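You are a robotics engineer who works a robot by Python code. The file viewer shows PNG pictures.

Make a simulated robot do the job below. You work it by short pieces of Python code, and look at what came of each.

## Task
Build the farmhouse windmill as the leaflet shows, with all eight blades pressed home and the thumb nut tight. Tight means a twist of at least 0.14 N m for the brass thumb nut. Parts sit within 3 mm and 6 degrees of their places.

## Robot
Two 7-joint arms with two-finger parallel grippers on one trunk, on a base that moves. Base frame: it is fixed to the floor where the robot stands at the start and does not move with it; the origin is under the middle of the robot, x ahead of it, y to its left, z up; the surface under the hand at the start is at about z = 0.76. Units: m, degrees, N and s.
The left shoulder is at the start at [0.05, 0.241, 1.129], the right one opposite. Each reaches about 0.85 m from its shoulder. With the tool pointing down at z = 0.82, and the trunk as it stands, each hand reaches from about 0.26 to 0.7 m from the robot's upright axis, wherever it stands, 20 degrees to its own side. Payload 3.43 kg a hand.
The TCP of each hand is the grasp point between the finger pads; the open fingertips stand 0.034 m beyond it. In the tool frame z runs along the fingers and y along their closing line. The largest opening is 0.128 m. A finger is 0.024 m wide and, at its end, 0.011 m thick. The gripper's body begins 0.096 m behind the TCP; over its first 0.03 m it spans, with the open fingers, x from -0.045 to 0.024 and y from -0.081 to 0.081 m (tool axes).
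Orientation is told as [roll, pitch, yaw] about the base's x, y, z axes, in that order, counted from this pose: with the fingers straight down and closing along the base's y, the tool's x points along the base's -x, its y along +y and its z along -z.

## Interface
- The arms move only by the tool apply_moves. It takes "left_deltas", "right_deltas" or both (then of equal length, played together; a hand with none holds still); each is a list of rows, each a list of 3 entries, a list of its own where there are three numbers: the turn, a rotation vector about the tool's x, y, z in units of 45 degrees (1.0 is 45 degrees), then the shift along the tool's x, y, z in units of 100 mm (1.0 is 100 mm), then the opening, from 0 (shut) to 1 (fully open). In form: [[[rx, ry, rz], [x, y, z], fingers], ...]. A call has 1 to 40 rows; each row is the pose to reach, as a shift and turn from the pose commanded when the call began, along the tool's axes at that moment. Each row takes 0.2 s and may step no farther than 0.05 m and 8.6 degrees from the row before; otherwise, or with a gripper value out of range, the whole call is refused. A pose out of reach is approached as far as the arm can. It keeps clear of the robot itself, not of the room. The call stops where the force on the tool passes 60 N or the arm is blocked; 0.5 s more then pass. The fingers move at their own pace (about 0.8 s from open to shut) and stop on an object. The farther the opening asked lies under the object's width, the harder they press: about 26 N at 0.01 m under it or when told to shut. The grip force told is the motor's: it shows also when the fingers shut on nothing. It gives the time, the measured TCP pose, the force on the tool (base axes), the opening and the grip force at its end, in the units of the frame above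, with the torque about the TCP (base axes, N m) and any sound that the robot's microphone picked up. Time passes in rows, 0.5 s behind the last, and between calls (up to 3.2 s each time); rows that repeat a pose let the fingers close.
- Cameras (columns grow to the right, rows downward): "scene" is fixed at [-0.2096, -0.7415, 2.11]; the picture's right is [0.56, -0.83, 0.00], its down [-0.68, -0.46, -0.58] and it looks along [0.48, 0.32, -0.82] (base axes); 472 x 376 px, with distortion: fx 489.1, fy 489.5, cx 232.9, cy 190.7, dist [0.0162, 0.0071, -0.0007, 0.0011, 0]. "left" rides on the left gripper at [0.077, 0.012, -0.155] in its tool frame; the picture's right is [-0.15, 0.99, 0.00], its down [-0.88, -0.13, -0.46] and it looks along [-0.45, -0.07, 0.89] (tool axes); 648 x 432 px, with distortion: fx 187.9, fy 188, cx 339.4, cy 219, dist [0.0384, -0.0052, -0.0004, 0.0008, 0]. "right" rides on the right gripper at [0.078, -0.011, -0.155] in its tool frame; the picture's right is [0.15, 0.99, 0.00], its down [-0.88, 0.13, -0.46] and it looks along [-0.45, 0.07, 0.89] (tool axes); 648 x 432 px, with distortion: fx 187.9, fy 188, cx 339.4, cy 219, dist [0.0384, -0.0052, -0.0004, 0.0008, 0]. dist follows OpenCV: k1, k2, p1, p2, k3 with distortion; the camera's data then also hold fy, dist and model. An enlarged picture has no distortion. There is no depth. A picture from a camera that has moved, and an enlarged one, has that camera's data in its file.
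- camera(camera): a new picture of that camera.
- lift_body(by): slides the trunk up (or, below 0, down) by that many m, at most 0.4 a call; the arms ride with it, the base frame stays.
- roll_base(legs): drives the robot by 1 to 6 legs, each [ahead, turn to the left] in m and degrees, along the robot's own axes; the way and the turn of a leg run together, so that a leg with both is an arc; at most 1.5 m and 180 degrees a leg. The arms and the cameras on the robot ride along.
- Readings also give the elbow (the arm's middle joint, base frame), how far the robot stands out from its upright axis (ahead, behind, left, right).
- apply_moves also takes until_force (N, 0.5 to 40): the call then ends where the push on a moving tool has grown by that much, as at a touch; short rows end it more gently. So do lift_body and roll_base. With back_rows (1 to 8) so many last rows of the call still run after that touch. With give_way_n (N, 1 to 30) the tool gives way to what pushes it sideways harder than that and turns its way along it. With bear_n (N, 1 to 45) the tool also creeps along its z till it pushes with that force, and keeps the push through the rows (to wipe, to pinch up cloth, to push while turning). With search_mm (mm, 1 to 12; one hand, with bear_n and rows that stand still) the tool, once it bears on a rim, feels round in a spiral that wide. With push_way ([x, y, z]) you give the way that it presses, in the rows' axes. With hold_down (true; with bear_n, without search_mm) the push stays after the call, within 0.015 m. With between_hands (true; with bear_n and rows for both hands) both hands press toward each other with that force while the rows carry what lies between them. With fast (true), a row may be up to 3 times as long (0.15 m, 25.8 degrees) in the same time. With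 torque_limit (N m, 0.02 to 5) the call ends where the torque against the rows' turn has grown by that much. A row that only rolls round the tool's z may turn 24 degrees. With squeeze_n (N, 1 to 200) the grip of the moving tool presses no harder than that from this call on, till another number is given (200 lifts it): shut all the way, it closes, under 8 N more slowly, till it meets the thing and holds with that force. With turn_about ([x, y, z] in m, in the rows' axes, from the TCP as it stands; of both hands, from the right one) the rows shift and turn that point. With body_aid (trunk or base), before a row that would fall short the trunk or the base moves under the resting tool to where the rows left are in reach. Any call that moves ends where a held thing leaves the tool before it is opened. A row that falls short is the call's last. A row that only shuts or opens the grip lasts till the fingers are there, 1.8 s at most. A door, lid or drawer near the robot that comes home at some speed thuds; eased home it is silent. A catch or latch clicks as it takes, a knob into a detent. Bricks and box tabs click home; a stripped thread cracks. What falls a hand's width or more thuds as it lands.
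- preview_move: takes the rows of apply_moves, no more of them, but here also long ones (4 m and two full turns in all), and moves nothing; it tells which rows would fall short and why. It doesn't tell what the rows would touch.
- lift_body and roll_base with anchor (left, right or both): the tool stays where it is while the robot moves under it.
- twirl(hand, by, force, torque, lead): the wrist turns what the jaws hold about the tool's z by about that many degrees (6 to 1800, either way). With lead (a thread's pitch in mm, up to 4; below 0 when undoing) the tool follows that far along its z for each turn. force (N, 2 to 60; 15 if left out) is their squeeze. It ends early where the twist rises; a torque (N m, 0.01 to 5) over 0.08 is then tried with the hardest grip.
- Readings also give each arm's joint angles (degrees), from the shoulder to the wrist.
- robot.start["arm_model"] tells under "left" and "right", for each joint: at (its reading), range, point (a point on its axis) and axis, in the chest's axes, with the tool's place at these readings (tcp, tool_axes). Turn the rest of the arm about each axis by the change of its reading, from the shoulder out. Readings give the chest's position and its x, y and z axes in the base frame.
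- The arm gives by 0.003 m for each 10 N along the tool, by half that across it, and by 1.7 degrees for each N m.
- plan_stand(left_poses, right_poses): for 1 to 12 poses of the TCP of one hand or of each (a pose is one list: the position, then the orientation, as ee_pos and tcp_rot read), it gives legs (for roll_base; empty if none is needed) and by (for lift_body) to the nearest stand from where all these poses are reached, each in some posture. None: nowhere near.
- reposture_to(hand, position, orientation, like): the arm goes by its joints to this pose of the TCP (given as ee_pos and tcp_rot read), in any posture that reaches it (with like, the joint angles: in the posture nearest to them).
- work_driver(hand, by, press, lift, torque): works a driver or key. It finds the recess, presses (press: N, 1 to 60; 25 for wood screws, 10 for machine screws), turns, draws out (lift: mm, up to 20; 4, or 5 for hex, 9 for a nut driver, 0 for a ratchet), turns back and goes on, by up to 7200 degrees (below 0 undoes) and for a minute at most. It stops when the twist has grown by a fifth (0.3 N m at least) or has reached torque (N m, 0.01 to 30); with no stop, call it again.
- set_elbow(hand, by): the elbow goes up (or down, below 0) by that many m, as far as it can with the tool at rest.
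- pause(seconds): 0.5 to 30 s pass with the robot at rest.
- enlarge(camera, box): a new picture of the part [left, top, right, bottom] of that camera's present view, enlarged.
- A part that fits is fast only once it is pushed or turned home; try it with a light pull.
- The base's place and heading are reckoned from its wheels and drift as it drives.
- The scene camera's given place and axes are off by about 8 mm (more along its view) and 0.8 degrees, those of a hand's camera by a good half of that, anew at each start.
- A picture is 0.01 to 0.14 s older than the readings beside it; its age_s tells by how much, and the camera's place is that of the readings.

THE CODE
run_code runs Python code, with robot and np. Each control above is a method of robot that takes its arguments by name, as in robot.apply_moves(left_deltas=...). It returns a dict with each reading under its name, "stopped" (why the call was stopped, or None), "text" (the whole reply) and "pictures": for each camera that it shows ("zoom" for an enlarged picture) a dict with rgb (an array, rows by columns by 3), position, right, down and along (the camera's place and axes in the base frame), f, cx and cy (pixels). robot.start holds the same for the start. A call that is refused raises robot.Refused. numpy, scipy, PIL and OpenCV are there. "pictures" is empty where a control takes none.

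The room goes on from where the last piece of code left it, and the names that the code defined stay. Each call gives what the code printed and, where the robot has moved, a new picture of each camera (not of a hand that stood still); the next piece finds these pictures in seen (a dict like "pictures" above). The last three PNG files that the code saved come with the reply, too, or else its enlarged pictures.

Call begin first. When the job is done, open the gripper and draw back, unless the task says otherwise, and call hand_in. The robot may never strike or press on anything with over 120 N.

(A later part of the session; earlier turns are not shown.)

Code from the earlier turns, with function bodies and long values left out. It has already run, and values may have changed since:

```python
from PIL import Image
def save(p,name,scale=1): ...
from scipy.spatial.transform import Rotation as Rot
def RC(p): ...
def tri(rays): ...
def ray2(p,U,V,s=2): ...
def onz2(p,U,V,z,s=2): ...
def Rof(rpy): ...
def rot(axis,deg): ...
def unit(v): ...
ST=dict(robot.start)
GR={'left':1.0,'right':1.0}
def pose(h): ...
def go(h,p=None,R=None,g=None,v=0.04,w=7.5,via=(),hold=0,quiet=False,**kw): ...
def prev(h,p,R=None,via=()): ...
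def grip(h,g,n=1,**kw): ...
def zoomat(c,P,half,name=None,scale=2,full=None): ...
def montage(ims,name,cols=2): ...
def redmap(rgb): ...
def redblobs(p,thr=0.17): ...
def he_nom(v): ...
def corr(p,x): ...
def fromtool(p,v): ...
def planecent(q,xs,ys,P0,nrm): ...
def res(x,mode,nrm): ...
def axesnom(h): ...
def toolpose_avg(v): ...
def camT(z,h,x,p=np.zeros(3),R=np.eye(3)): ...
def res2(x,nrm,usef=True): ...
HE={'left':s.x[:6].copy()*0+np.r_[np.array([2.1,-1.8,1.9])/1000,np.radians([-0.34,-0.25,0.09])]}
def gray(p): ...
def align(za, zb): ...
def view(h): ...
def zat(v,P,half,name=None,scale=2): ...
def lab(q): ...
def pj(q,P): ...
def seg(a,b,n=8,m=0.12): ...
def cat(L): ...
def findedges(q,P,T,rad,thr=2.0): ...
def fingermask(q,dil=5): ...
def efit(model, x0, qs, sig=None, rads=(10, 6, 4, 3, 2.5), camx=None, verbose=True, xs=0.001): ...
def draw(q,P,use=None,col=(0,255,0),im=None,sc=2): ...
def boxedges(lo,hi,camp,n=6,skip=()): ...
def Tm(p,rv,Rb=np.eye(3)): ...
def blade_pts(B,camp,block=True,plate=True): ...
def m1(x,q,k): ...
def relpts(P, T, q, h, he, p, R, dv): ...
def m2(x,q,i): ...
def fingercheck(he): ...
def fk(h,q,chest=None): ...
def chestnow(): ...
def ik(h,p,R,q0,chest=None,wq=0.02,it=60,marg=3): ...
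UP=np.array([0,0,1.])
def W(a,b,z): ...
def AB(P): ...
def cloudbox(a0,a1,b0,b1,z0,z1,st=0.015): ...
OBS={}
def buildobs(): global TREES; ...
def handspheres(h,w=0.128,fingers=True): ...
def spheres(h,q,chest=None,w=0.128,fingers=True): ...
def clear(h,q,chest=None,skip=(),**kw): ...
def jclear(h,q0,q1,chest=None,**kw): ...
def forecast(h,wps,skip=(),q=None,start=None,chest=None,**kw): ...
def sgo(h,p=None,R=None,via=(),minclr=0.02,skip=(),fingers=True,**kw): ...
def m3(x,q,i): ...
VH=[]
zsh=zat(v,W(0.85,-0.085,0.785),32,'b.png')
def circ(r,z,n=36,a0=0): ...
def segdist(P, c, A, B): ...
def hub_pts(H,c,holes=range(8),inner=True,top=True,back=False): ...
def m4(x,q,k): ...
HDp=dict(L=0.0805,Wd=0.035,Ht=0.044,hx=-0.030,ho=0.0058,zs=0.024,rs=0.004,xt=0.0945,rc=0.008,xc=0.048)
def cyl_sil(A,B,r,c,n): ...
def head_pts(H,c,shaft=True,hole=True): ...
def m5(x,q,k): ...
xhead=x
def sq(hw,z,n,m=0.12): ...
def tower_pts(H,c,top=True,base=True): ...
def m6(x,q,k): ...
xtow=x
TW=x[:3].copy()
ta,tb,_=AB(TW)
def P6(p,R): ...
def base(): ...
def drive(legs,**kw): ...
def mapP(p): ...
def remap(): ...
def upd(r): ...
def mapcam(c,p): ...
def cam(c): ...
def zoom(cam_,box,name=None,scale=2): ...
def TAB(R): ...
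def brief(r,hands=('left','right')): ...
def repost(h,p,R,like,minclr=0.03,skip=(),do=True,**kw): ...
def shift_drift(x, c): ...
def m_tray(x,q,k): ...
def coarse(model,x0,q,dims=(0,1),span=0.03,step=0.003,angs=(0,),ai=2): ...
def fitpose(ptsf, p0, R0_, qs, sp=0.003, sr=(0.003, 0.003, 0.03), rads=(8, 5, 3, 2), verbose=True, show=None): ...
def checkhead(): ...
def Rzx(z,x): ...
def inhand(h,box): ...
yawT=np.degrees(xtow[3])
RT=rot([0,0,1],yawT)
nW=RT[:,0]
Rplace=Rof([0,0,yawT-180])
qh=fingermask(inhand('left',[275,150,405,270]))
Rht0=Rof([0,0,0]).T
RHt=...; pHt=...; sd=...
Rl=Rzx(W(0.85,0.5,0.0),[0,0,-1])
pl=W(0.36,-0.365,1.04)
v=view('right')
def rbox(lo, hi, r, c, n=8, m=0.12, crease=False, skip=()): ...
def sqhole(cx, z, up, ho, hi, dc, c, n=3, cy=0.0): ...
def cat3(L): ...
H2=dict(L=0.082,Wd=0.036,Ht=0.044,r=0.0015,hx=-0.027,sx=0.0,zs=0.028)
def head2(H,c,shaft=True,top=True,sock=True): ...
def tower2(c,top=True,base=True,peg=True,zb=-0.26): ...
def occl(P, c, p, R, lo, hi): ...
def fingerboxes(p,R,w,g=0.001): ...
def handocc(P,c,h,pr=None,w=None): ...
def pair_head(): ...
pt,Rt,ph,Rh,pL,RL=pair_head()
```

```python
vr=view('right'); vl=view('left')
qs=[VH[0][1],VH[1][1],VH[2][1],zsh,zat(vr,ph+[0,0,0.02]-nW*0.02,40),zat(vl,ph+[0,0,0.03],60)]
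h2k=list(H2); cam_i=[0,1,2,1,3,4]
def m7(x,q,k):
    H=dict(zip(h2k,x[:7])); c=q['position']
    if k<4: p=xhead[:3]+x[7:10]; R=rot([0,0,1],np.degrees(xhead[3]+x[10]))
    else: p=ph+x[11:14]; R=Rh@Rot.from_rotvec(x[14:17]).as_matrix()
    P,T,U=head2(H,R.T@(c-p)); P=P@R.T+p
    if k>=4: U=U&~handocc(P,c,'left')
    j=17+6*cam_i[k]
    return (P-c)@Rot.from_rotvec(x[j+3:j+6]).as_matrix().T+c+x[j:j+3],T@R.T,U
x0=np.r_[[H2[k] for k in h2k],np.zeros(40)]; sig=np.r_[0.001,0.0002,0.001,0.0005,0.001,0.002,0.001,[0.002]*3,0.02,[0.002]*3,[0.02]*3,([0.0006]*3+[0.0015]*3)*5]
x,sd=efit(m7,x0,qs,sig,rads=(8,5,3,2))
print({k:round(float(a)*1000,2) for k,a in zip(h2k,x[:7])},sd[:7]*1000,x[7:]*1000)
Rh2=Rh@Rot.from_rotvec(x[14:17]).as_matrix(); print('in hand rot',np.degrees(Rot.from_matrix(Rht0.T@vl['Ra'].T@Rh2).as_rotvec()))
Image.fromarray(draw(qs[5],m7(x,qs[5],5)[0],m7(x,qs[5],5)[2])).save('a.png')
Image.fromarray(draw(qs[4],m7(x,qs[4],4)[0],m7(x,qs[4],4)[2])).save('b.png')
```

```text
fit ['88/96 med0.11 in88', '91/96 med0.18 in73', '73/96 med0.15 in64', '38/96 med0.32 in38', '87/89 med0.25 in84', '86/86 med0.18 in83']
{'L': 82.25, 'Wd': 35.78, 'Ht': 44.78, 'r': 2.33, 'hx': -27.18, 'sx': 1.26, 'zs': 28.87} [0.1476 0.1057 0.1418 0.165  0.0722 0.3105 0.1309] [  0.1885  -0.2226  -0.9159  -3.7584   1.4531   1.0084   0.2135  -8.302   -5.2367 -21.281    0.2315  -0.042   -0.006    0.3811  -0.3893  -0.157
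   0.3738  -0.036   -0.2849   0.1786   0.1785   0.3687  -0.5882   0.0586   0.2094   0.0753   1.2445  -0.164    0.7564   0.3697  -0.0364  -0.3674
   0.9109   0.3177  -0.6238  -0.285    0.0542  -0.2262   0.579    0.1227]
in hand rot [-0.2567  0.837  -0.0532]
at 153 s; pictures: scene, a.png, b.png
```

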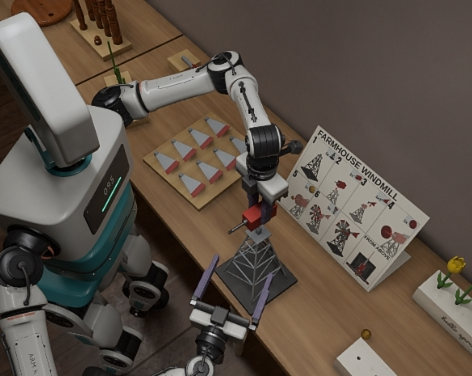

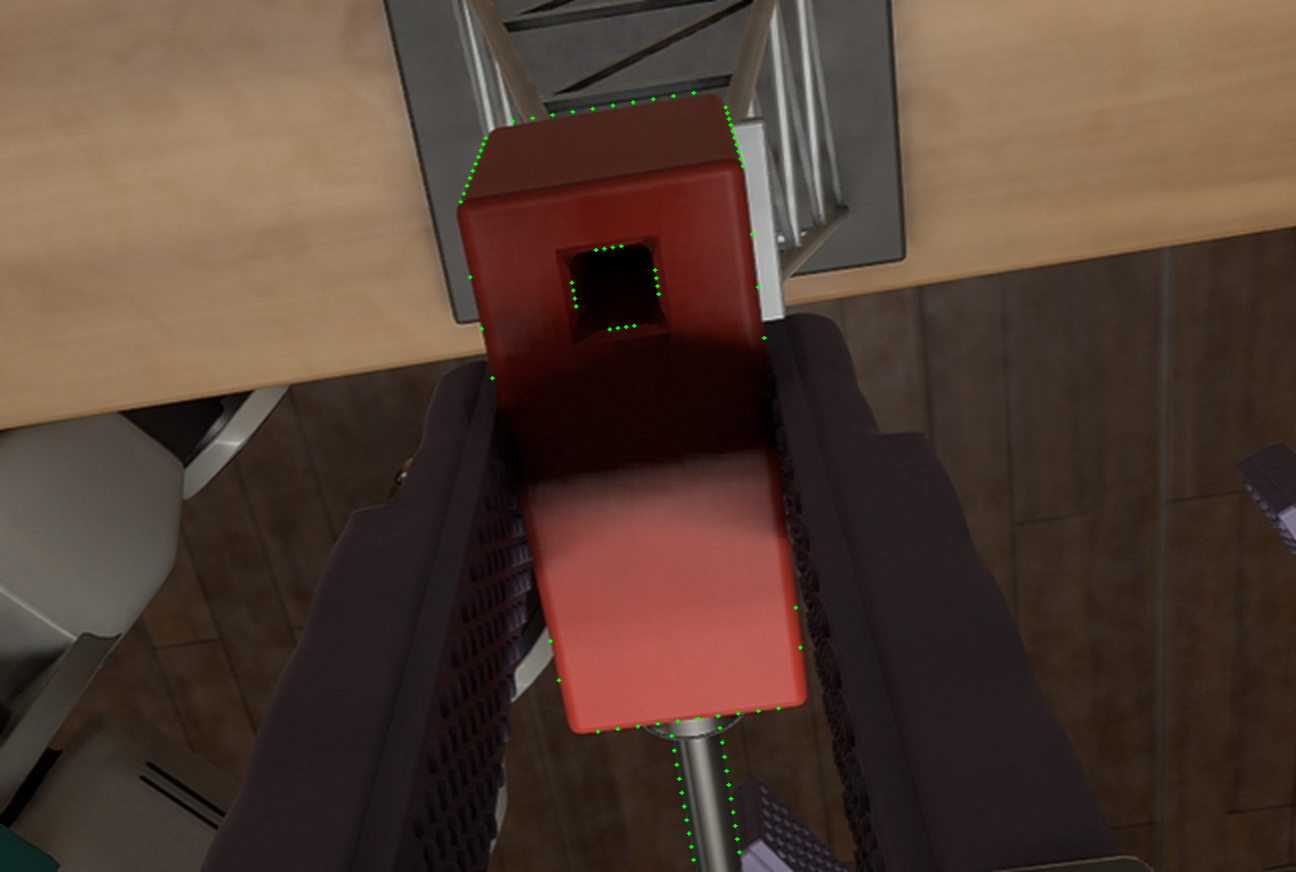

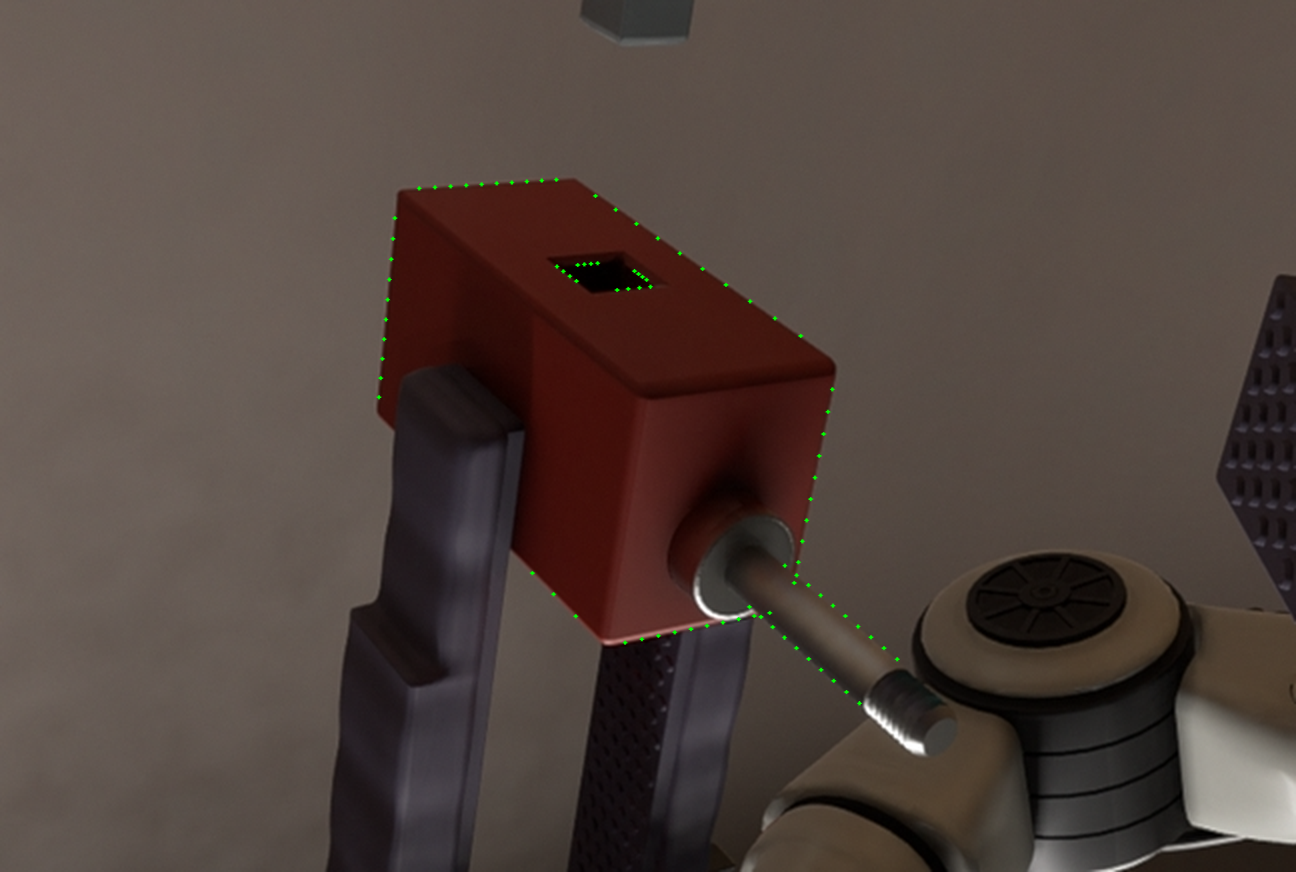

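```python
H2.update(L=0.0821,Wd=0.0359,Ht=0.0445,r=0.002,hx=-0.0271,sx=0.0011,zs=0.0286)
pHt=vl['Ra'].T@(ph+x[11:14]-vl['pa']); RHt=vl['Ra'].T@Rh2; TW=pt.copy()
def relmove(h,dp,dR=np.eye(3),about=None,v=0.01,w=4,g=None,hold=0,quiet=False,**kw):
    # a move by a shift and a turn (map axes), the turn being about the point 'about'
    p,R=pose(h); about=p if about is None else about
    return go(h,about+dR@(p-about)+dp,dR@R,g=g,v=v,w=w,hold=hold,quiet=quiet,**kw)
def align_head(zrel):
    global TW
    pt,Rt,ph,Rh,pL,RL=pair_head(); s_=ph+Rh@[H2['sx'],0,0]
    print('socket rel',Rt.T@(s_-pt)*1000)
    if zrel is not None: relmove('left',pt+[0,0,zrel]-s_,Rt@rot([0,0,1],180)@Rh.T,about=s_,v=0.008,hold=2)
    return pt,Rt,ph,Rh
align_head(0.025)
pt,Rt,ph,Rh=align_head(None)
```

```text
fit ['126/141 med0.36 in111', '107/133 med0.48 in73', '34/33 med0.29 in33']
x [-0.0511 -0.4067  0.5642  3.9408 -0.8617 -1.3644  0.3725 14.0303  4.6859 16.0638  0.9266  1.1704 -0.7372 -1.3429  1.0478 -1.0992  1.2304] 
sd [0.1062 0.088  0.1928 1.5756 0.086  0.1205 0.1746 3.0737 1.8857 1.2736 0.3354 0.4701 0.4633 1.247  1.2334 1.4598 0.346 ]
head rel tower mm [ 0.7513  1.5353 61.0212] rot [-0.8269 -1.1916  1.1086] in tool [ 1.4622  0.8737 53.4621]
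socket rel [-0.3483  1.5139 60.9984]
t=155.2 stopped=None
 left abz=[ 0.4726 -0.3012  1.0984] rot=[ -0.6  -1.5 160.7] Fabz=[ 0.2 -0.  -1.4] M=[-0.01 -0.05 -0.01] w=0.0355 g=25.9 q=[105  25 -89  85 105 -98 -65]
fit ['126/141 med0.23 in117', '107/131 med0.45 in74', '31/33 med1.02 in15']
x [ 0.2017 -0.1375 -0.4078 -0.8568 -1.1323 -0.6286 -0.0621  6.0131 -2.0848  8.7073  1.1549  1.1262 -0.0168 -1.3259 -0.2549 -0.1441 -3.9573] 
sd [0.1705 0.0947 0.1831 2.1869 0.0987 0.1051 0.1684 2.5826 1.7047 1.0331 0.3116 0.4718 0.4546 1.4168 1.3489 1.4271 0.4167]
head rel tower mm [ 0.6529 -0.7667 25.5635] rot [ 0.5615  0.5938 -0.0408] in tool [ 0.9917  0.2746 53.8986]
socket rel [-0.4471 -0.766  25.5749]
at 156 s; pictures: scene, left, a.png
```

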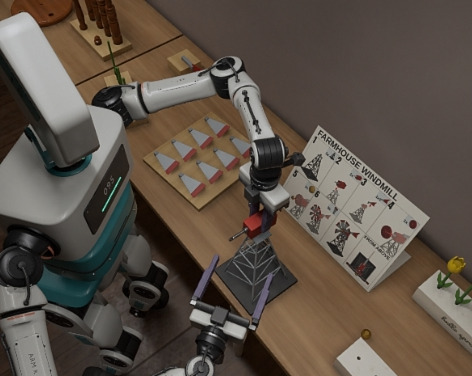

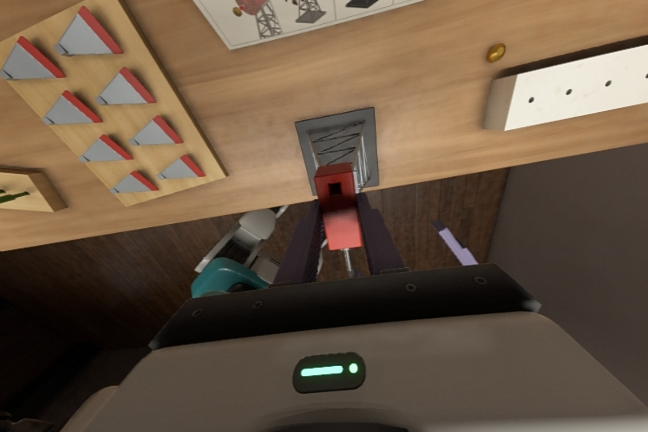

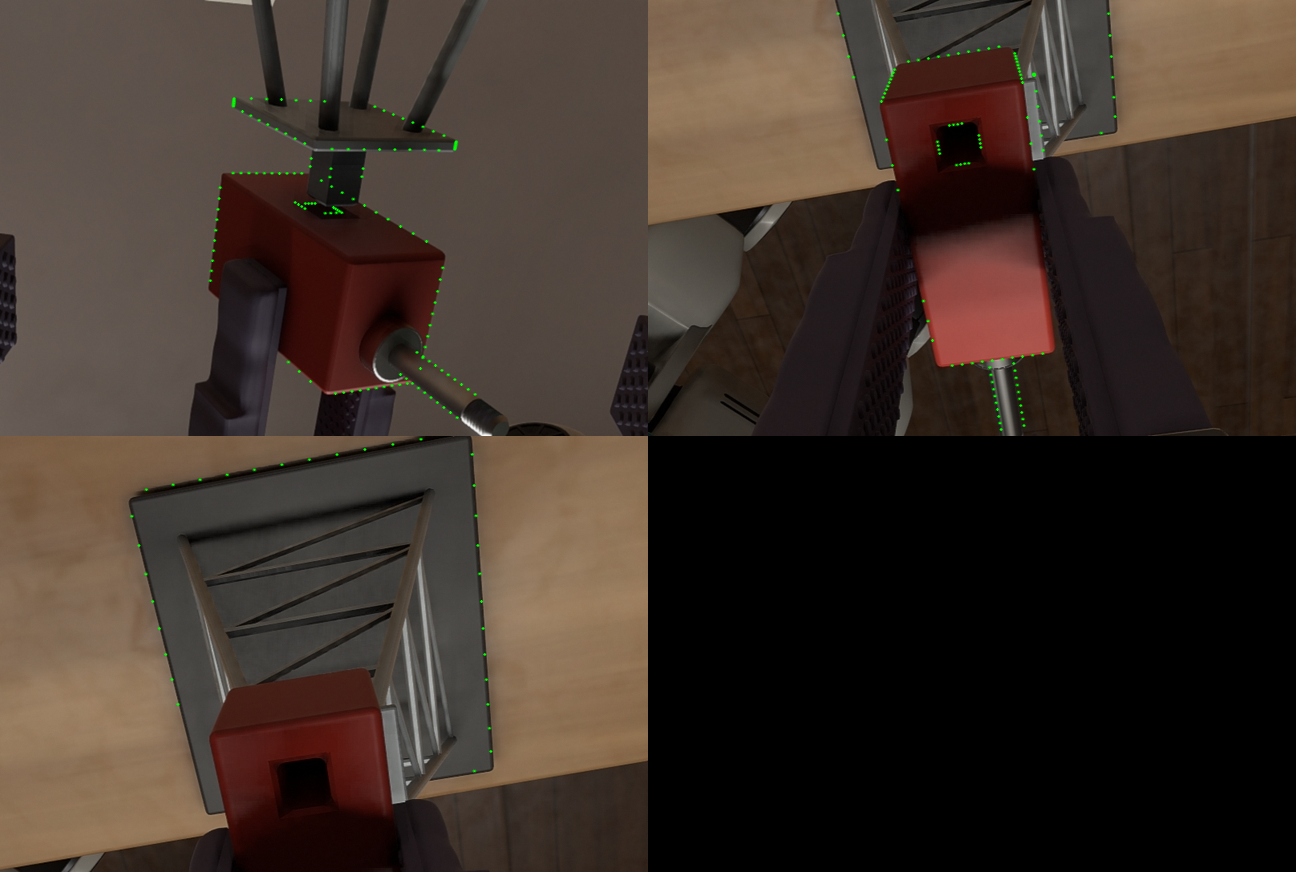

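```python
def pair_head(rads=(3,2.5,2)):
    vr=view('right'); vl=view('left'); pL,RL=vl['pa'],vl['Ra']
    p_h=pL+RL@pHt; R_h=RL@RHt
    qs=[zat(vr,(TW+p_h)/2+[0,0,0.015],42),zat(vl,p_h+[0,0,0.03],60),zat(vl,TW-[0,0,0.22],50)]
    def m(x,q,k):
        pt=TW+x[:3]; Rt=rot([0,0,1],yawT+np.degrees(x[3])); ph=p_h+x[4:7]; Rh=R_h@Rot.from_rotvec(x[7:10]).as_matrix()
        c=q['position']
        A=tower2(Rt.T@(c-pt),base=k>0,peg=k==0,top=k<2); B=head2(H2,Rh.T@(c-ph),sock=False)
        PA=A[0]@Rt.T+pt; PB=B[0]@Rh.T+ph
        UA=A[2]&~occl(PA,c,ph,Rh,[-0.042,-0.019,-0.001],[0.042,0.019,0.045])
        UB=B[2]&(k<2)&~occl(PB,c,pt,Rt,[-0.007,-0.007,0],[0.007,0.007,0.021])
        P=np.vstack([PA,PB]); T=np.vstack([A[1]@Rt.T,B[1]@Rh.T]); U=np.r_[UA,UB]&~handocc(P,c,'left')&~handocc(P,c,'right')
        if k==0: P=(P-c)@Rot.from_rotvec(x[13:16]).as_matrix().T+c+x[10:13]
        return P,T,U
    x0=np.zeros(16); x0[10:13]=[0.0007,0.0006,-0.0005]
    x,sd=efit(m,x0,qs,np.r_[0.002,0.002,0.001,0.01,[0.0004]*3,[0.004]*3,[0.0008]*3,[0.002]*3],rads=(6,5)+rads)
    montage([draw(q,m(x,q,k)[0],m(x,q,k)[2],sc=1) for k,q in enumerate(qs[:2])],'a.png')
    pt=TW+x[:3]; Rt=rot([0,0,1],yawT+np.degrees(x[3])); ph=p_h+x[4:7]; Rh=R_h@Rot.from_rotvec(x[7:10]).as_matrix()
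    print('x',x*1000)
    rel=Rt.T@(ph-pt); rr=Rot.from_matrix(Rh@(Rt@rot([0,0,1],180)).T).as_rotvec()
    print('head rel tower mm',rel*1000,'rot',np.degrees(Rt.T@rr),'in tool',RL.T@(ph-pL)*1000)
    return pt,Rt,ph,Rh,pL,RL
pt,Rt,ph,Rh=align_head(None)
```

```text
fit ['118/121 med0.17 in114', '110/132 med0.27 in101', '33/34 med0.37 in32']
x [-1.6122 -0.1158 -0.96    5.9429 -1.0865 -0.0888 -0.0922 -0.7018 -4.8295  0.2207  2.0615  0.3891  0.2989 -1.6421 -0.7651 -0.5956]
head rel tower mm [ 2.2428  0.3136 26.0373] rot [ 0.9499  0.7518 -0.9152] in tool [ 0.8568 -0.2496 53.9377]
socket rel [ 1.143   0.3311 26.0519]
at 157 s; pictures: scene, a.png
```

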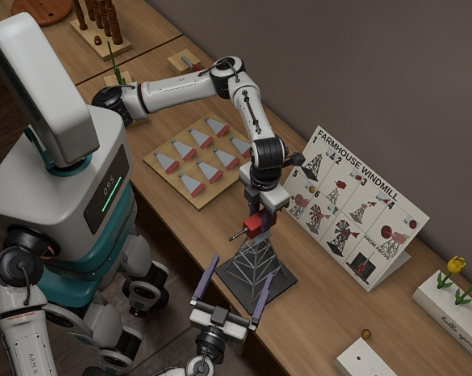

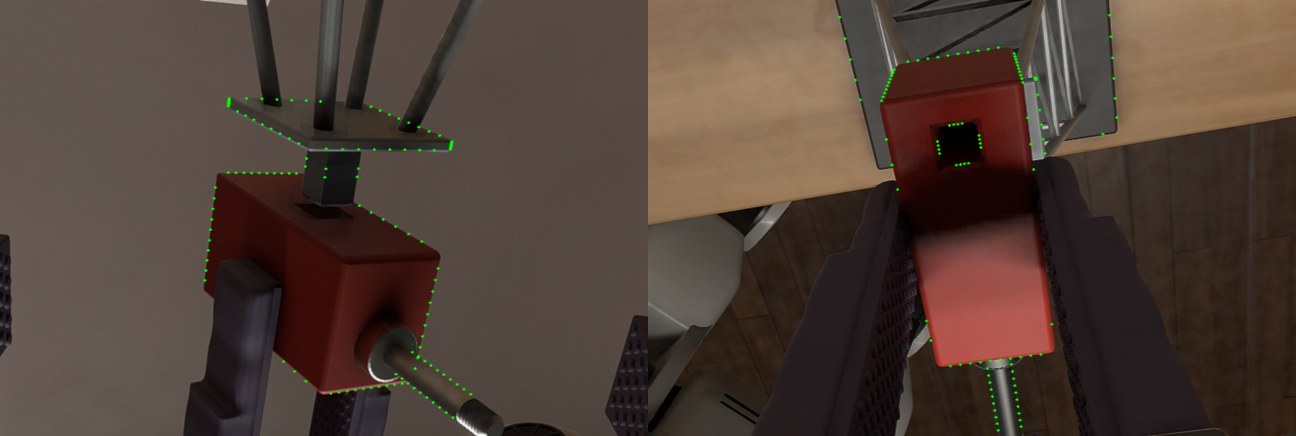

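```python
s_=ph+Rh@[H2['sx'],0,0]
relmove('left',Rt@[-0.0006,-0.0001,-0.002],Rot.from_rotvec(Rt@np.radians([-0.8,-0.7,0.7])).as_matrix(),about=s_,hold=4)
r=relmove('left',np.array([0,0,-0.010]),v=0.002,hold=4,until_force=5)
if not r['stopped']:
    r=relmove('left',np.array([0,0,-0.017]),v=0.002,until_force=6)
v=view('right'); brief(upd(robot.pause(seconds=1)),('left',)); zat(v,TW+[0,0,0.02],34,'a.png',1);
```

```text
t=158.3 stopped=None
 left abz=[ 0.4713 -0.2998  1.0979] rot=[  0.   -0.5 161.2] Fabz=[-1.1  0.4 -1.8] M=[-0.02 -0.01  0.  ] w=0.0355 g=25.7 q=[105  25 -89  87 104 -98 -64]
t=160.3 stopped=None
 left abz=[ 0.4706 -0.3005  1.0859] rot=[  0.   -0.5 161.2] Fabz=[-0.2  0.  -2.6] M=[-0.02  0.    0.01] w=0.0355 g=25.8 q=[104  25 -89  87 103 -97 -64]
t=162.9 stopped=stopped in row 9 (left hand): the force on the tool changed by as much as was asked; the commanded pose now lies on the row's line, as far along as the tool got
 left abz=[ 0.4699 -0.3018  1.0742] rot=[  0.2  -0.2 161.2] Fabz=[-0.7  0.1  0.5] M=[ 0.   -0.05  0.01] w=0.0355 g=26.0 q=[103  25 -90  89 101 -96 -63]
  | stopped in row 9 (left hand): the force on the tool changed by as much as was asked; the commanded pose now lies on the row's line, as far along as the tool got
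t=164.4 stopped=None
 left abz=[ 0.4698 -0.3017  1.0742] rot=[  0.2  -0.2 161.2] Fabz=[0.8 0.1 0.6] M=[-0.01 -0.04  0.04] w=0.0355 g=26.2 q=[103  25 -90  89 101 -96 -63]
at 164 s; pictures: scene, left, a.png
```

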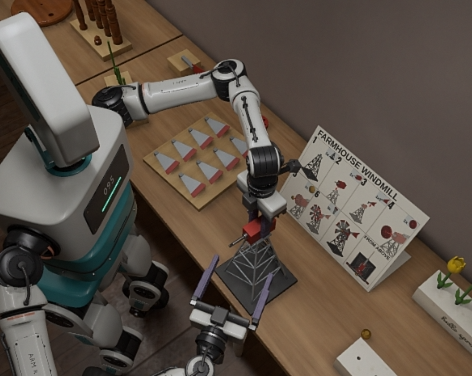

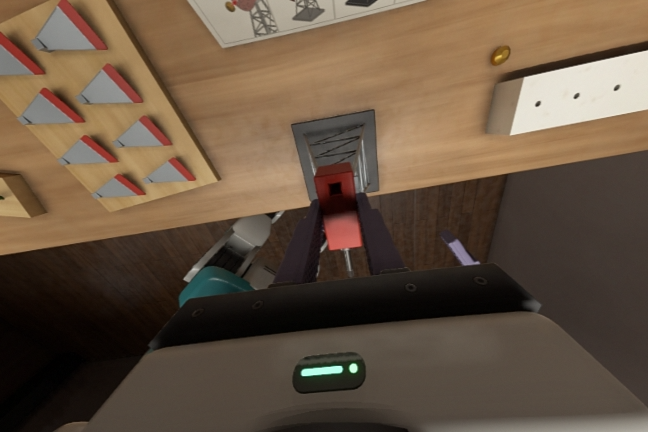

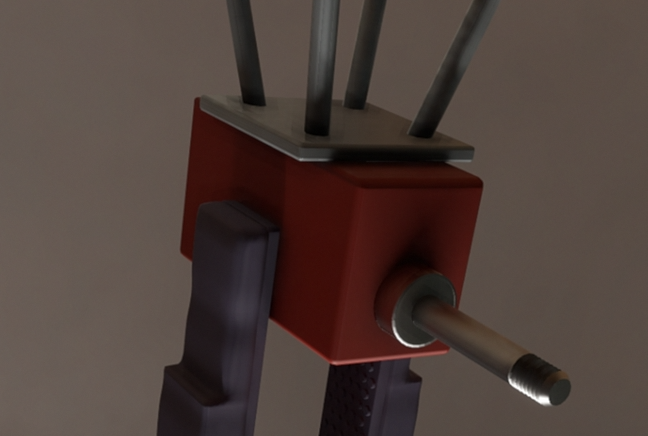

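```python
def step(h,dp,n=3,hold=4,**kw):
    # a small shift (map axes) from the commanded pose, then rest for a mean force
    p,R=pose(h); dt=R.T@np.array(dp,float)/0.1
    rows=[[[0,0,0],list(dt*(i+1)/n),GR[h]] for i in range(n)]; rows+=[rows[-1]]*hold
    r=upd(robot.apply_moves(**{h+'_deltas':rows},**kw)); brief(r,(h,)); return r
for i in range(3): step('left',[0,0,-0.002])
pair_head();
step('left',[0,0,0.006]); step('left',[0,0,0.002]);
```

```text
t=165.8 stopped=None
 left abz=[ 0.47   -0.3016  1.0743] rot=[  0.1  -0.4 161.1] Fabz=[-0.1  0.3  2.8] M=[-0.11 -0.07  0.01] w=0.0355 g=26.2 q=[103  25 -90  88 102 -96 -63]
t=167.3 stopped=None
 left abz=[ 0.4698 -0.3016  1.0742] rot=[  0.1  -0.1 161.1] Fabz=[ 1.8 -1.6  7. ] M=[ 0.02 -0.23 -0.01] w=0.0355 g=25.3 q=[103  25 -90  89 101 -96 -63]
t=168.8 stopped=None
 left abz=[ 0.4698 -0.3016  1.0742] rot=[  0.1  -0.2 161.1] Fabz=[-0.1  0.6  9.3] M=[ 0.02 -0.22 -0.01] w=0.0355 g=25.9 q=[102  25 -90  88 101 -96 -63]
fit ['88/111 med0.48 in75', '112/134 med0.12 in108', '29/32 med0.18 in29']
x [ 0.4943  0.0045  0.5099  4.2453 -1.2683 -0.0334 -0.2312 -0.6825 -9.0845  1.4181  1.3547 -0.3953  0.477   0.0672  1.5778  0.1475]
head rel tower mm [-1.5052 -0.3552 -0.6664] rot [ 0.2059 -0.1833 -0.2743] in tool [ 0.6616 -0.2528 54.0624]
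t=171.3 stopped=None
 left abz=[ 0.4701 -0.3017  1.0744] rot=[ -0.1  -0.5 161.1] Fabz=[-0.3 -0.5  0.2] M=[-0.04 -0.04  0.02] w=0.0355 g=25.9 q=[102  25 -89  88 102 -96 -63]
t=172.8 stopped=None
 left abz=[ 0.4701 -0.3016  1.0746] rot=[ -0.1  -0.6 161.1] Fabz=[-0.1 -0.2 -1.2] M=[-0.02  0.02 -0.03] w=0.0355 g=26.0 q=[103  25 -89  88 102 -96 -63]
at 173 s; pictures: scene, a.png
```

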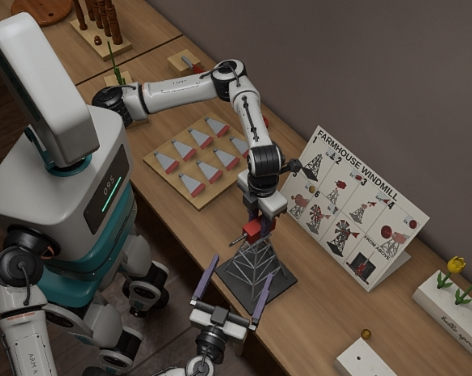

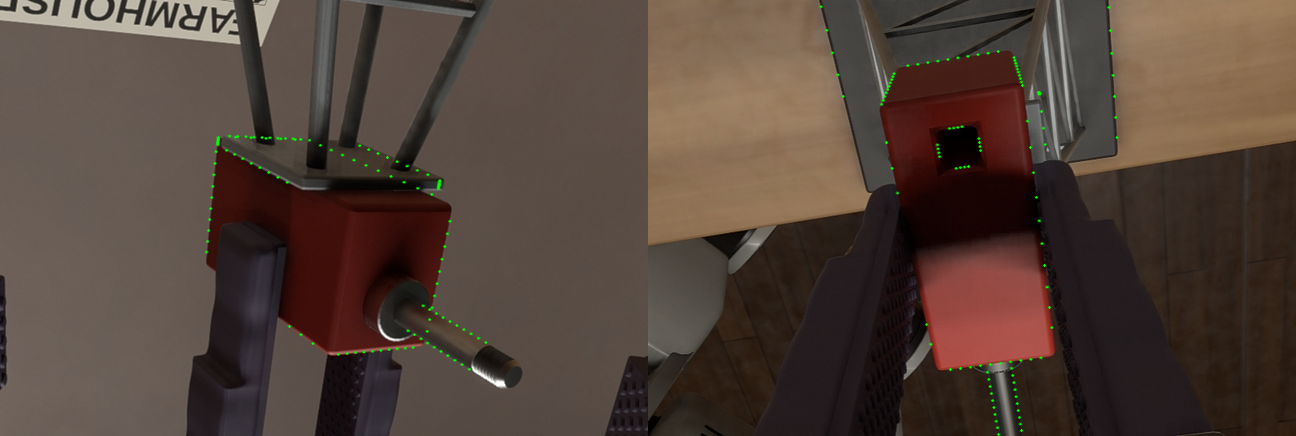

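```python
step('left',[0,0,-0.016],n=6); step('left',[0,0,0.0145],n=5)
for i in range(4): step('left',nW*0.0015,hold=6)
step('left',-nW*0.006,n=4,hold=6);
```

```text
t=174.9 stopped=None
 left abz=[ 0.4699 -0.3014  1.0704] rot=[  0.2  -0.5 161. ] Fabz=[-0.6  0.3 20.4] M=[ 0.27  0.02 -0.02] w=0.0355 g=26.4 q=[102  26 -89  88 101 -96 -63]
t=176.8 stopped=None
 left abz=[ 0.4717 -0.3002  1.0728] rot=[  0.1  -0.7 161.1] Fabz=[-1.7  1.  -2. ] M=[0.01 0.08 0.05] w=0.0355 g=26.1 q=[102  25 -89  88 101 -96 -63]
t=178.7 stopped=None
 left abz=[ 0.4717 -0.3001  1.073 ] rot=[  0.2  -0.7 161. ] Fabz=[-3.5  0.  -1.5] M=[ 0.02  0.08 -0.01] w=0.0355 g=25.8 q=[102  26 -89  88 101 -96 -63]
t=180.6 stopped=None
 left abz=[ 0.4719 -0.3001  1.0732] rot=[  0.2  -0.9 161. ] Fabz=[-4.6 -0.6 -2.2] M=[-0.02  0.16  0.02] w=0.0355 g=25.4 q=[102  26 -89  88 101 -96 -64]
t=182.5 stopped=None
 left abz=[ 0.4721 -0.3002  1.0733] rot=[  0.   -1.1 160.9] Fabz=[-9.   0.2 -2.4] M=[0.02 0.27 0.04] w=0.0355 g=26.1 q=[102  26 -88  88 102 -96 -64]
t=184.4 stopped=None
 left abz=[ 0.4721 -0.3021  1.0741] rot=[  0.1  -1.2 160.9] Fabz=[-10.3   1.   -1.1] M=[0.03 0.32 0.05] w=0.0355 g=26.7 q=[102  26 -88  88 102 -96 -64]
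t=186.5 stopped=None
 left abz=[ 0.4708 -0.2997  1.0729] rot=[  0.1  -0.5 161. ] Fabz=[-0.9  0.2 -1.3] M=[ 0.   -0.01  0.01] w=0.0355 g=26.5 q=[102  25 -89  88 101 -96 -63]
at 187 s; pictures: scene
```

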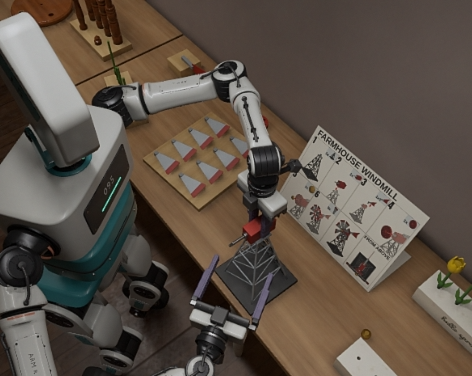

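```python
grip('left',0.6,2)
go('left',pose('left')[0]+[0,0,0.07],v=0.02,quiet=True)
sgo('right',W(0.33,-0.385,1.098),hold=2,quiet=True)
v=view('right'); qside=zat(v,TW+[0,0,0.015],30,'a.png')
print(AB(v['cam']['position']))
```

```text
t=187.5 stopped=None
 left abz=[ 0.471  -0.2999  1.0729] rot=[  0.2  -0.5 161. ] Fabz=[ 0.3  0.3 -0.3] M=[-0.01  0.04  0.  ] w=0.0764 g=0.0 q=[102  25 -89  88 101 -96 -63]
[ 0.2019 -0.4738  1.0188]
at 190 s; pictures: scene, right, left, a.png
```

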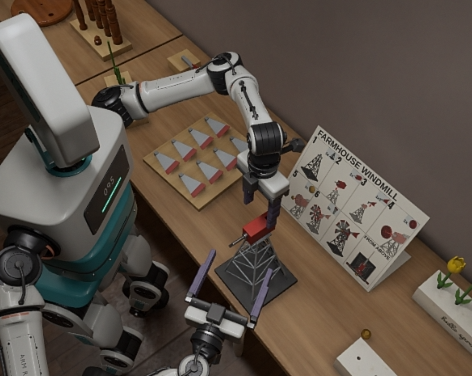

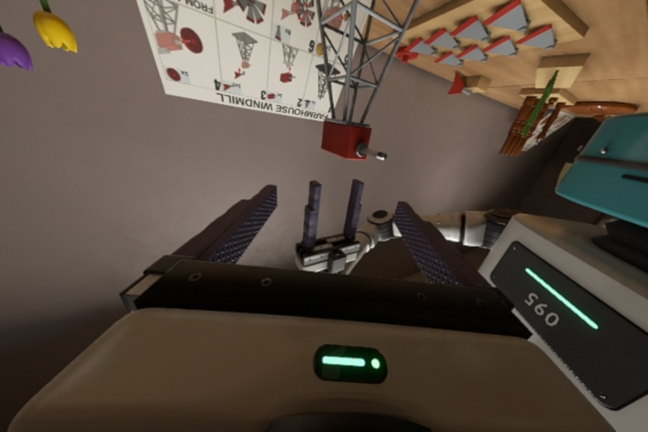

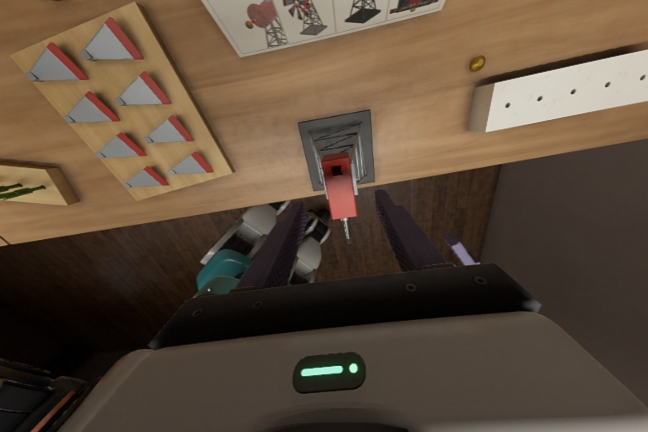

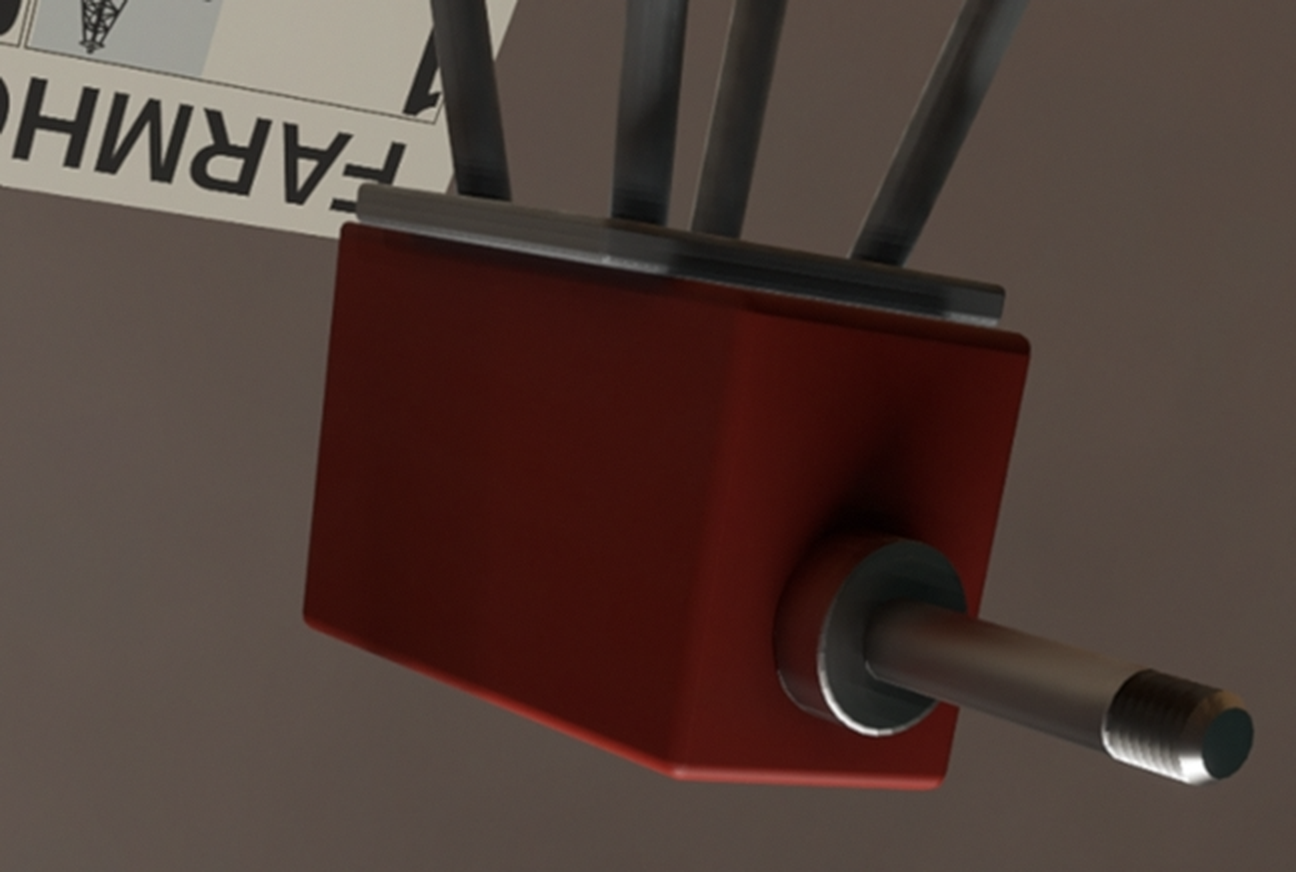

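```python
vl=view('left'); ql=zat(vl,TW+[0,0,0.035]-nW*0.02,45)
RHD=rot([0,0,1],yawT+180.2); PHD=TW+nW*0.0011+[0,0,-0.0005]
for q in (ql,qside):
    p_,R_,sd=fitpose(lambda c:head2(H2,c,sock=False),PHD,RHD,[q],sp=0.0015,sr=(0.01,0.01,0.02),rads=(6,4,3,2)); print(AB(p_),Rot.from_matrix(R_).as_euler('xyz',degrees=True))
OBS['head']=cloudbox(ta-0.04,ta+0.043,tb-0.018,tb+0.018,1.02,1.064,0.009); OBS['shaft']=cloudbox(ta-0.095,ta-0.04,tb-0.004,tb+0.004,1.044,1.052,0.006); buildobs()
sgo('right',W(0.22,-0.44,1.08),quiet=True)
sgo('left',W(0.62,0.02,1.10),Rof([0,0,-100]),via=[(W(0.52,-0.18,1.16),Rof([0,0,-170]))],quiet=True)
sgo('left',W(0.72,0.30,1.0),Rof([0,-25,30]),hold=2)
vl=view('left'); save(vl['full'],'a.png',2); qt1=zat(vl,W(0.85,0.55,0.80),45,'b.png')
```

```text
fit ['74/96 med0.13 in74']
[ 0.4712 -0.3005  1.0184] [  0.0697   0.3221 161.2873]
fit ['77/80 med0.19 in69']
[ 0.4753 -0.2991  1.0203] [ -0.3176   0.3486 160.5446]
t=199.6 stopped=None
 left abz=[0.7221 0.2999 1.003 ] rot=[  0.  -25.   29.5] Fabz=[1.1 0.2 0.3] M=[-0.02 -0.01  0.  ] w=0.0764 g=0.0 q=[ 92 130 -89 122  65 -94  92]
  forecast (0.081, 'stems', 18) now (0.135, 'stems', 18)
at 200 s; pictures: scene, right, left, a.png, b.png
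```

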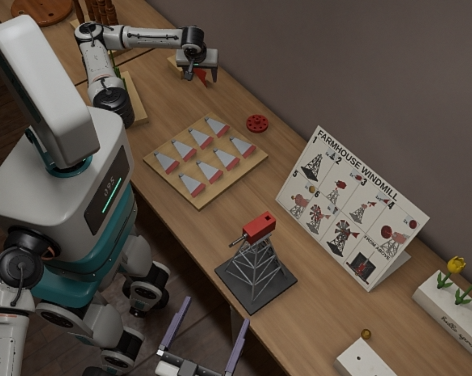

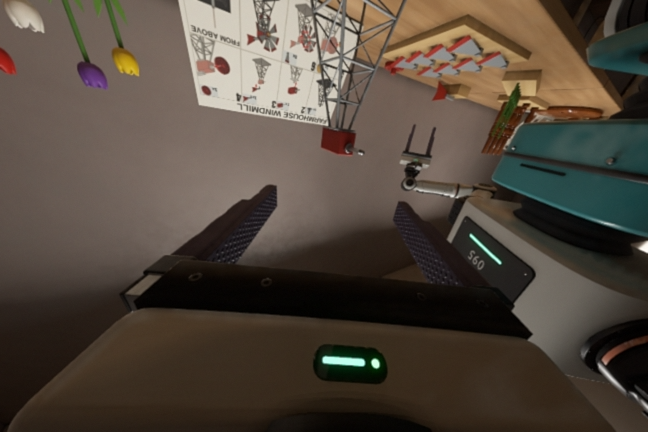

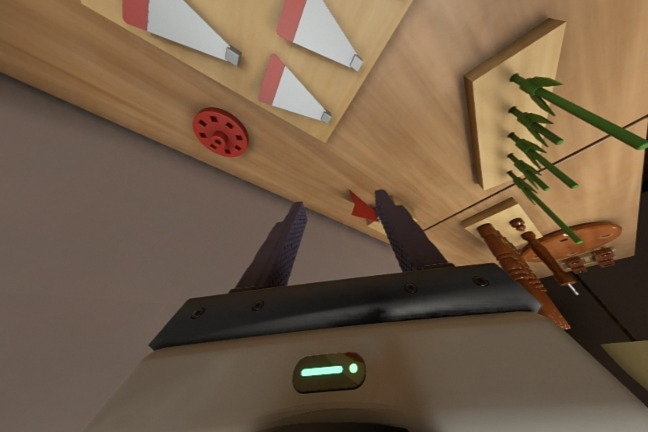

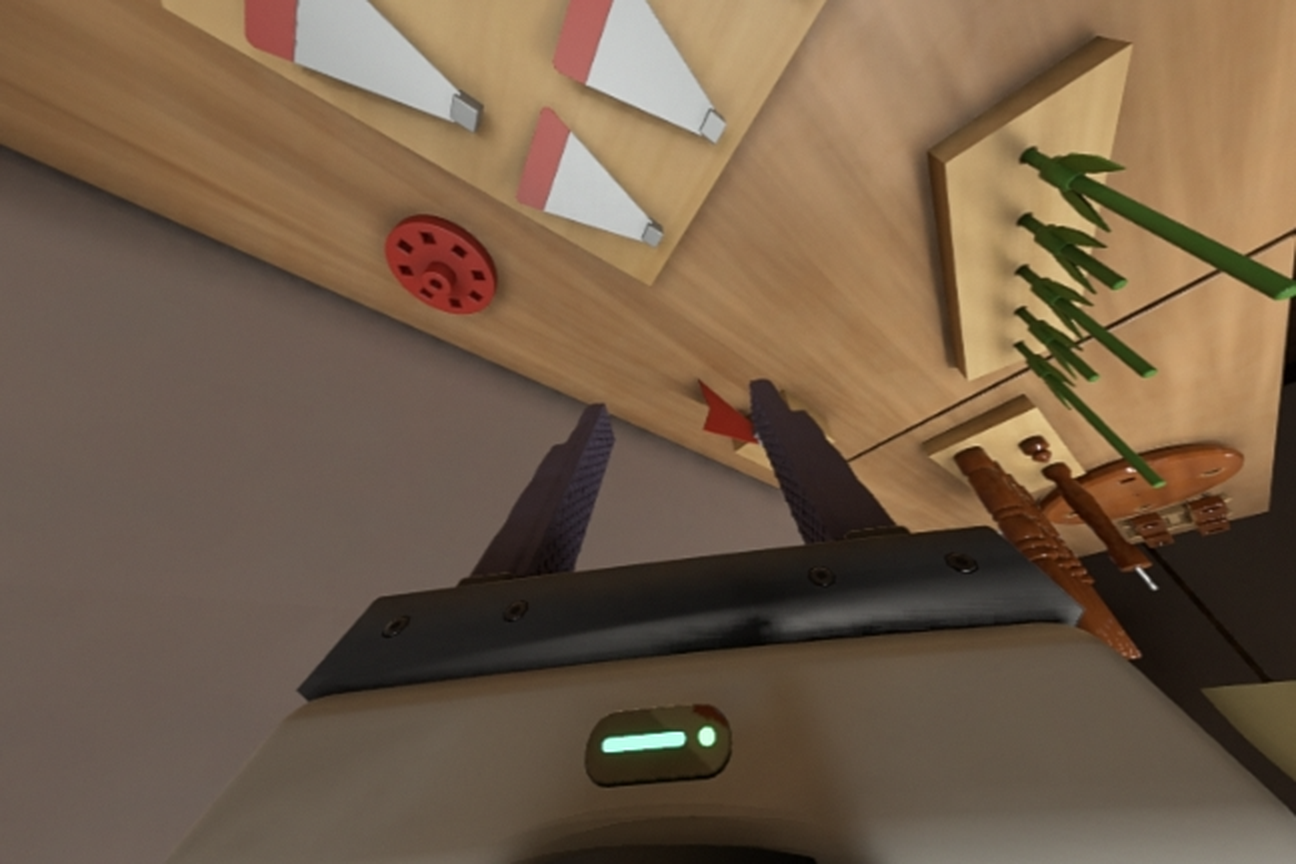

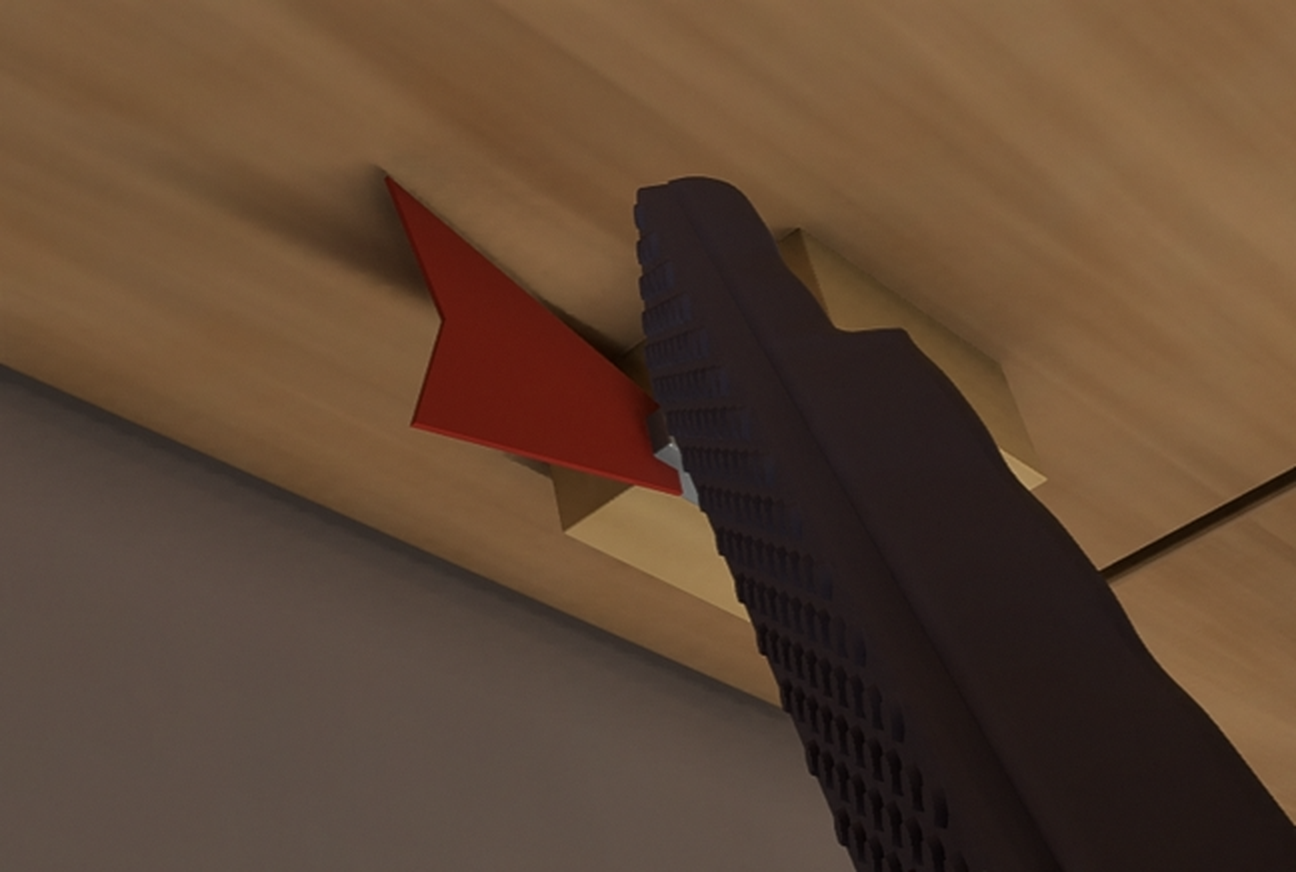

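```python
c=vl['cam']
for b_,t_ in (((1025,155),(1285,292)),((1022,219),(1120,285)),((1020,269),(1150,374)),((1018,311),(1094,378)),((1018,345),(1158,485))):
    B=onz2(c,*b_,0.785); P,e=tri([ray2(c,*t_),(B,UP)]); print(AB(B),P[2],e)
print('fin low tip',AB(onz2(qt1,386,176,0.762)))
sgo('left',W(0.58,0.05,1.14),Rof([0,0,-70]),quiet=True)
print(base(),ST['trunk travel left (down, up)'],AB(ST['left_elbow']),AB(ST['right_elbow']),AB(ST['right_ee_pos']))
```

```text
[0.5212 0.4835 0.785 ] 0.9684225993678488 [6.863259046855245e-05, 6.863259046866344e-05]
[0.5358 0.5362 0.785 ] 0.888479495211823 [0.0003661989846259026, 0.0003661989846259125]
[0.5502 0.5884 0.785 ] 0.9288194449632128 [0.00019852338333639768, 0.0001985233833363665]
[0.5655 0.6422 0.785 ] 0.8868832563355188 [0.0007929384896547183, 0.0007929384896547593]
[0.5795 0.6964 0.785 ] 0.9678056378611534 [8.866669475814925e-05, 8.866669475794515e-05]
fin low tip [0.8432 0.4504 0.762 ]
[  0.112    0.0357 -54.4006] [-0.377, 0.024] [0.5681 0.3313 1.2764] [-0.2302 -0.3951  1.1444] [ 0.2196 -0.4403  1.0842]
at 203 s; pictures: scene, left
```

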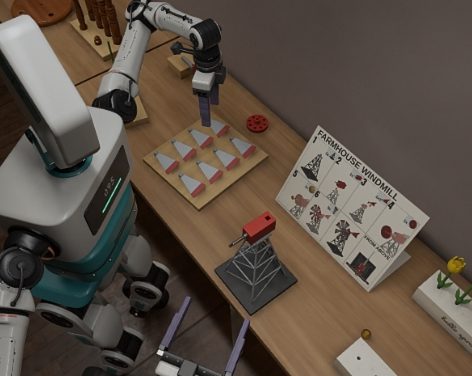

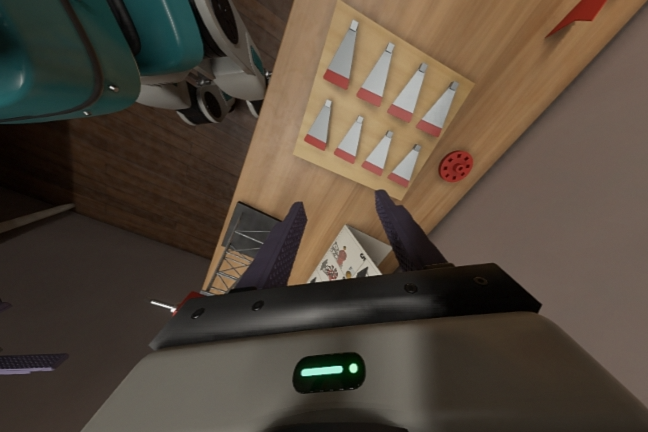

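```python
OBS['stems']=np.vstack([cloudbox(a-0.02,a+0.02,b-0.02,b+0.02,0.76,z,0.02) for a,b,z in ((0.521,0.4835,0.97),(0.536,0.536,0.89),(0.55,0.588,0.93),(0.565,0.642,0.89),(0.58,0.696,0.97))]); buildobs()
sgo('left',W(0.56,0.05,1.17),quiet=True)
drive([[0,-33.5]])
drive([[-0.42,0]])
def localize_tray(h,span=0.02):
    v=view(h); q=fingermask(zat(v,[0.64,-0.03,0.78],95))
    x=coarse(m_tray,np.zeros(4),q,span=span,angs=(-1.5,-0.75,0,0.75,1.5))
    x,sd=efit(m_tray,x,[q],np.array([0.01,0.01,0.03,0.001]),rads=(6,4,2.5)); print('drift',x*[1000,1000,57.3,1000])
    P,T,U=m_tray(x,q,0); Image.fromarray(draw(q,P,U,sc=1)).save('c.png')
    shift_drift(x,np.array([0.64,-0.03,0.78])); print('base',base())
localize_tray('left')
```

```text
t=206.3 stopped=None
 left abz=[ 0.4962 -0.1955  1.1687] rot=[   0.2   -0.1 -103.1] Fabz=[ 1.  -0.8  0.1] M=[0.   0.02 0.  ] w=0.0764 g=0.1 q=[  32  112    2  127  128 -105   38]
 right abz=[-0.0558 -0.4208  1.0832] rot=[-67.8 -89.4  47.4] Fabz=[ 0.2 -0.5  0.4] M=[-0.01 -0.    0.02] w=0.1282 g=0.1 q=[ 55  71 -69  97  -6  61  77]
base [   0.1202   -0.0023 -105.0006] [  0.1152   0.0342 -87.4006] [0.527, 0.28, 0.601, 0.592]
t=209.1 stopped=None
 left abz=[0.4793 0.2276 1.168 ] rot=[   0.3   -0.1 -102.6] Fabz=[ 1.1  0.3 -0.2] M=[-0.02 -0.05  0.  ] w=0.0764 g=0.0 q=[  32  112    3  127  128 -105   38]
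 right abz=[-0.0718 -0.0017  1.0829] rot=[-69.  -89.6  49.1] Fabz=[-0.8  0.7  0.7] M=[ 0.01 -0.02 -0.01] w=0.1282 g=0.1 q=[ 55  71 -69  97  -6  61  77]
base [   0.2299    0.4021 -105.0006] [  0.0975   0.4528 -87.4006] [0.527, 0.28, 0.601, 0.592]
fit ['774/816 med0.10 in732']
drift [ 4.4321  6.3787  0.9858 -0.7676]
base [  0.1001   0.4548 -88.3863]
at 210 s; pictures: scene, right, left, c.png
```

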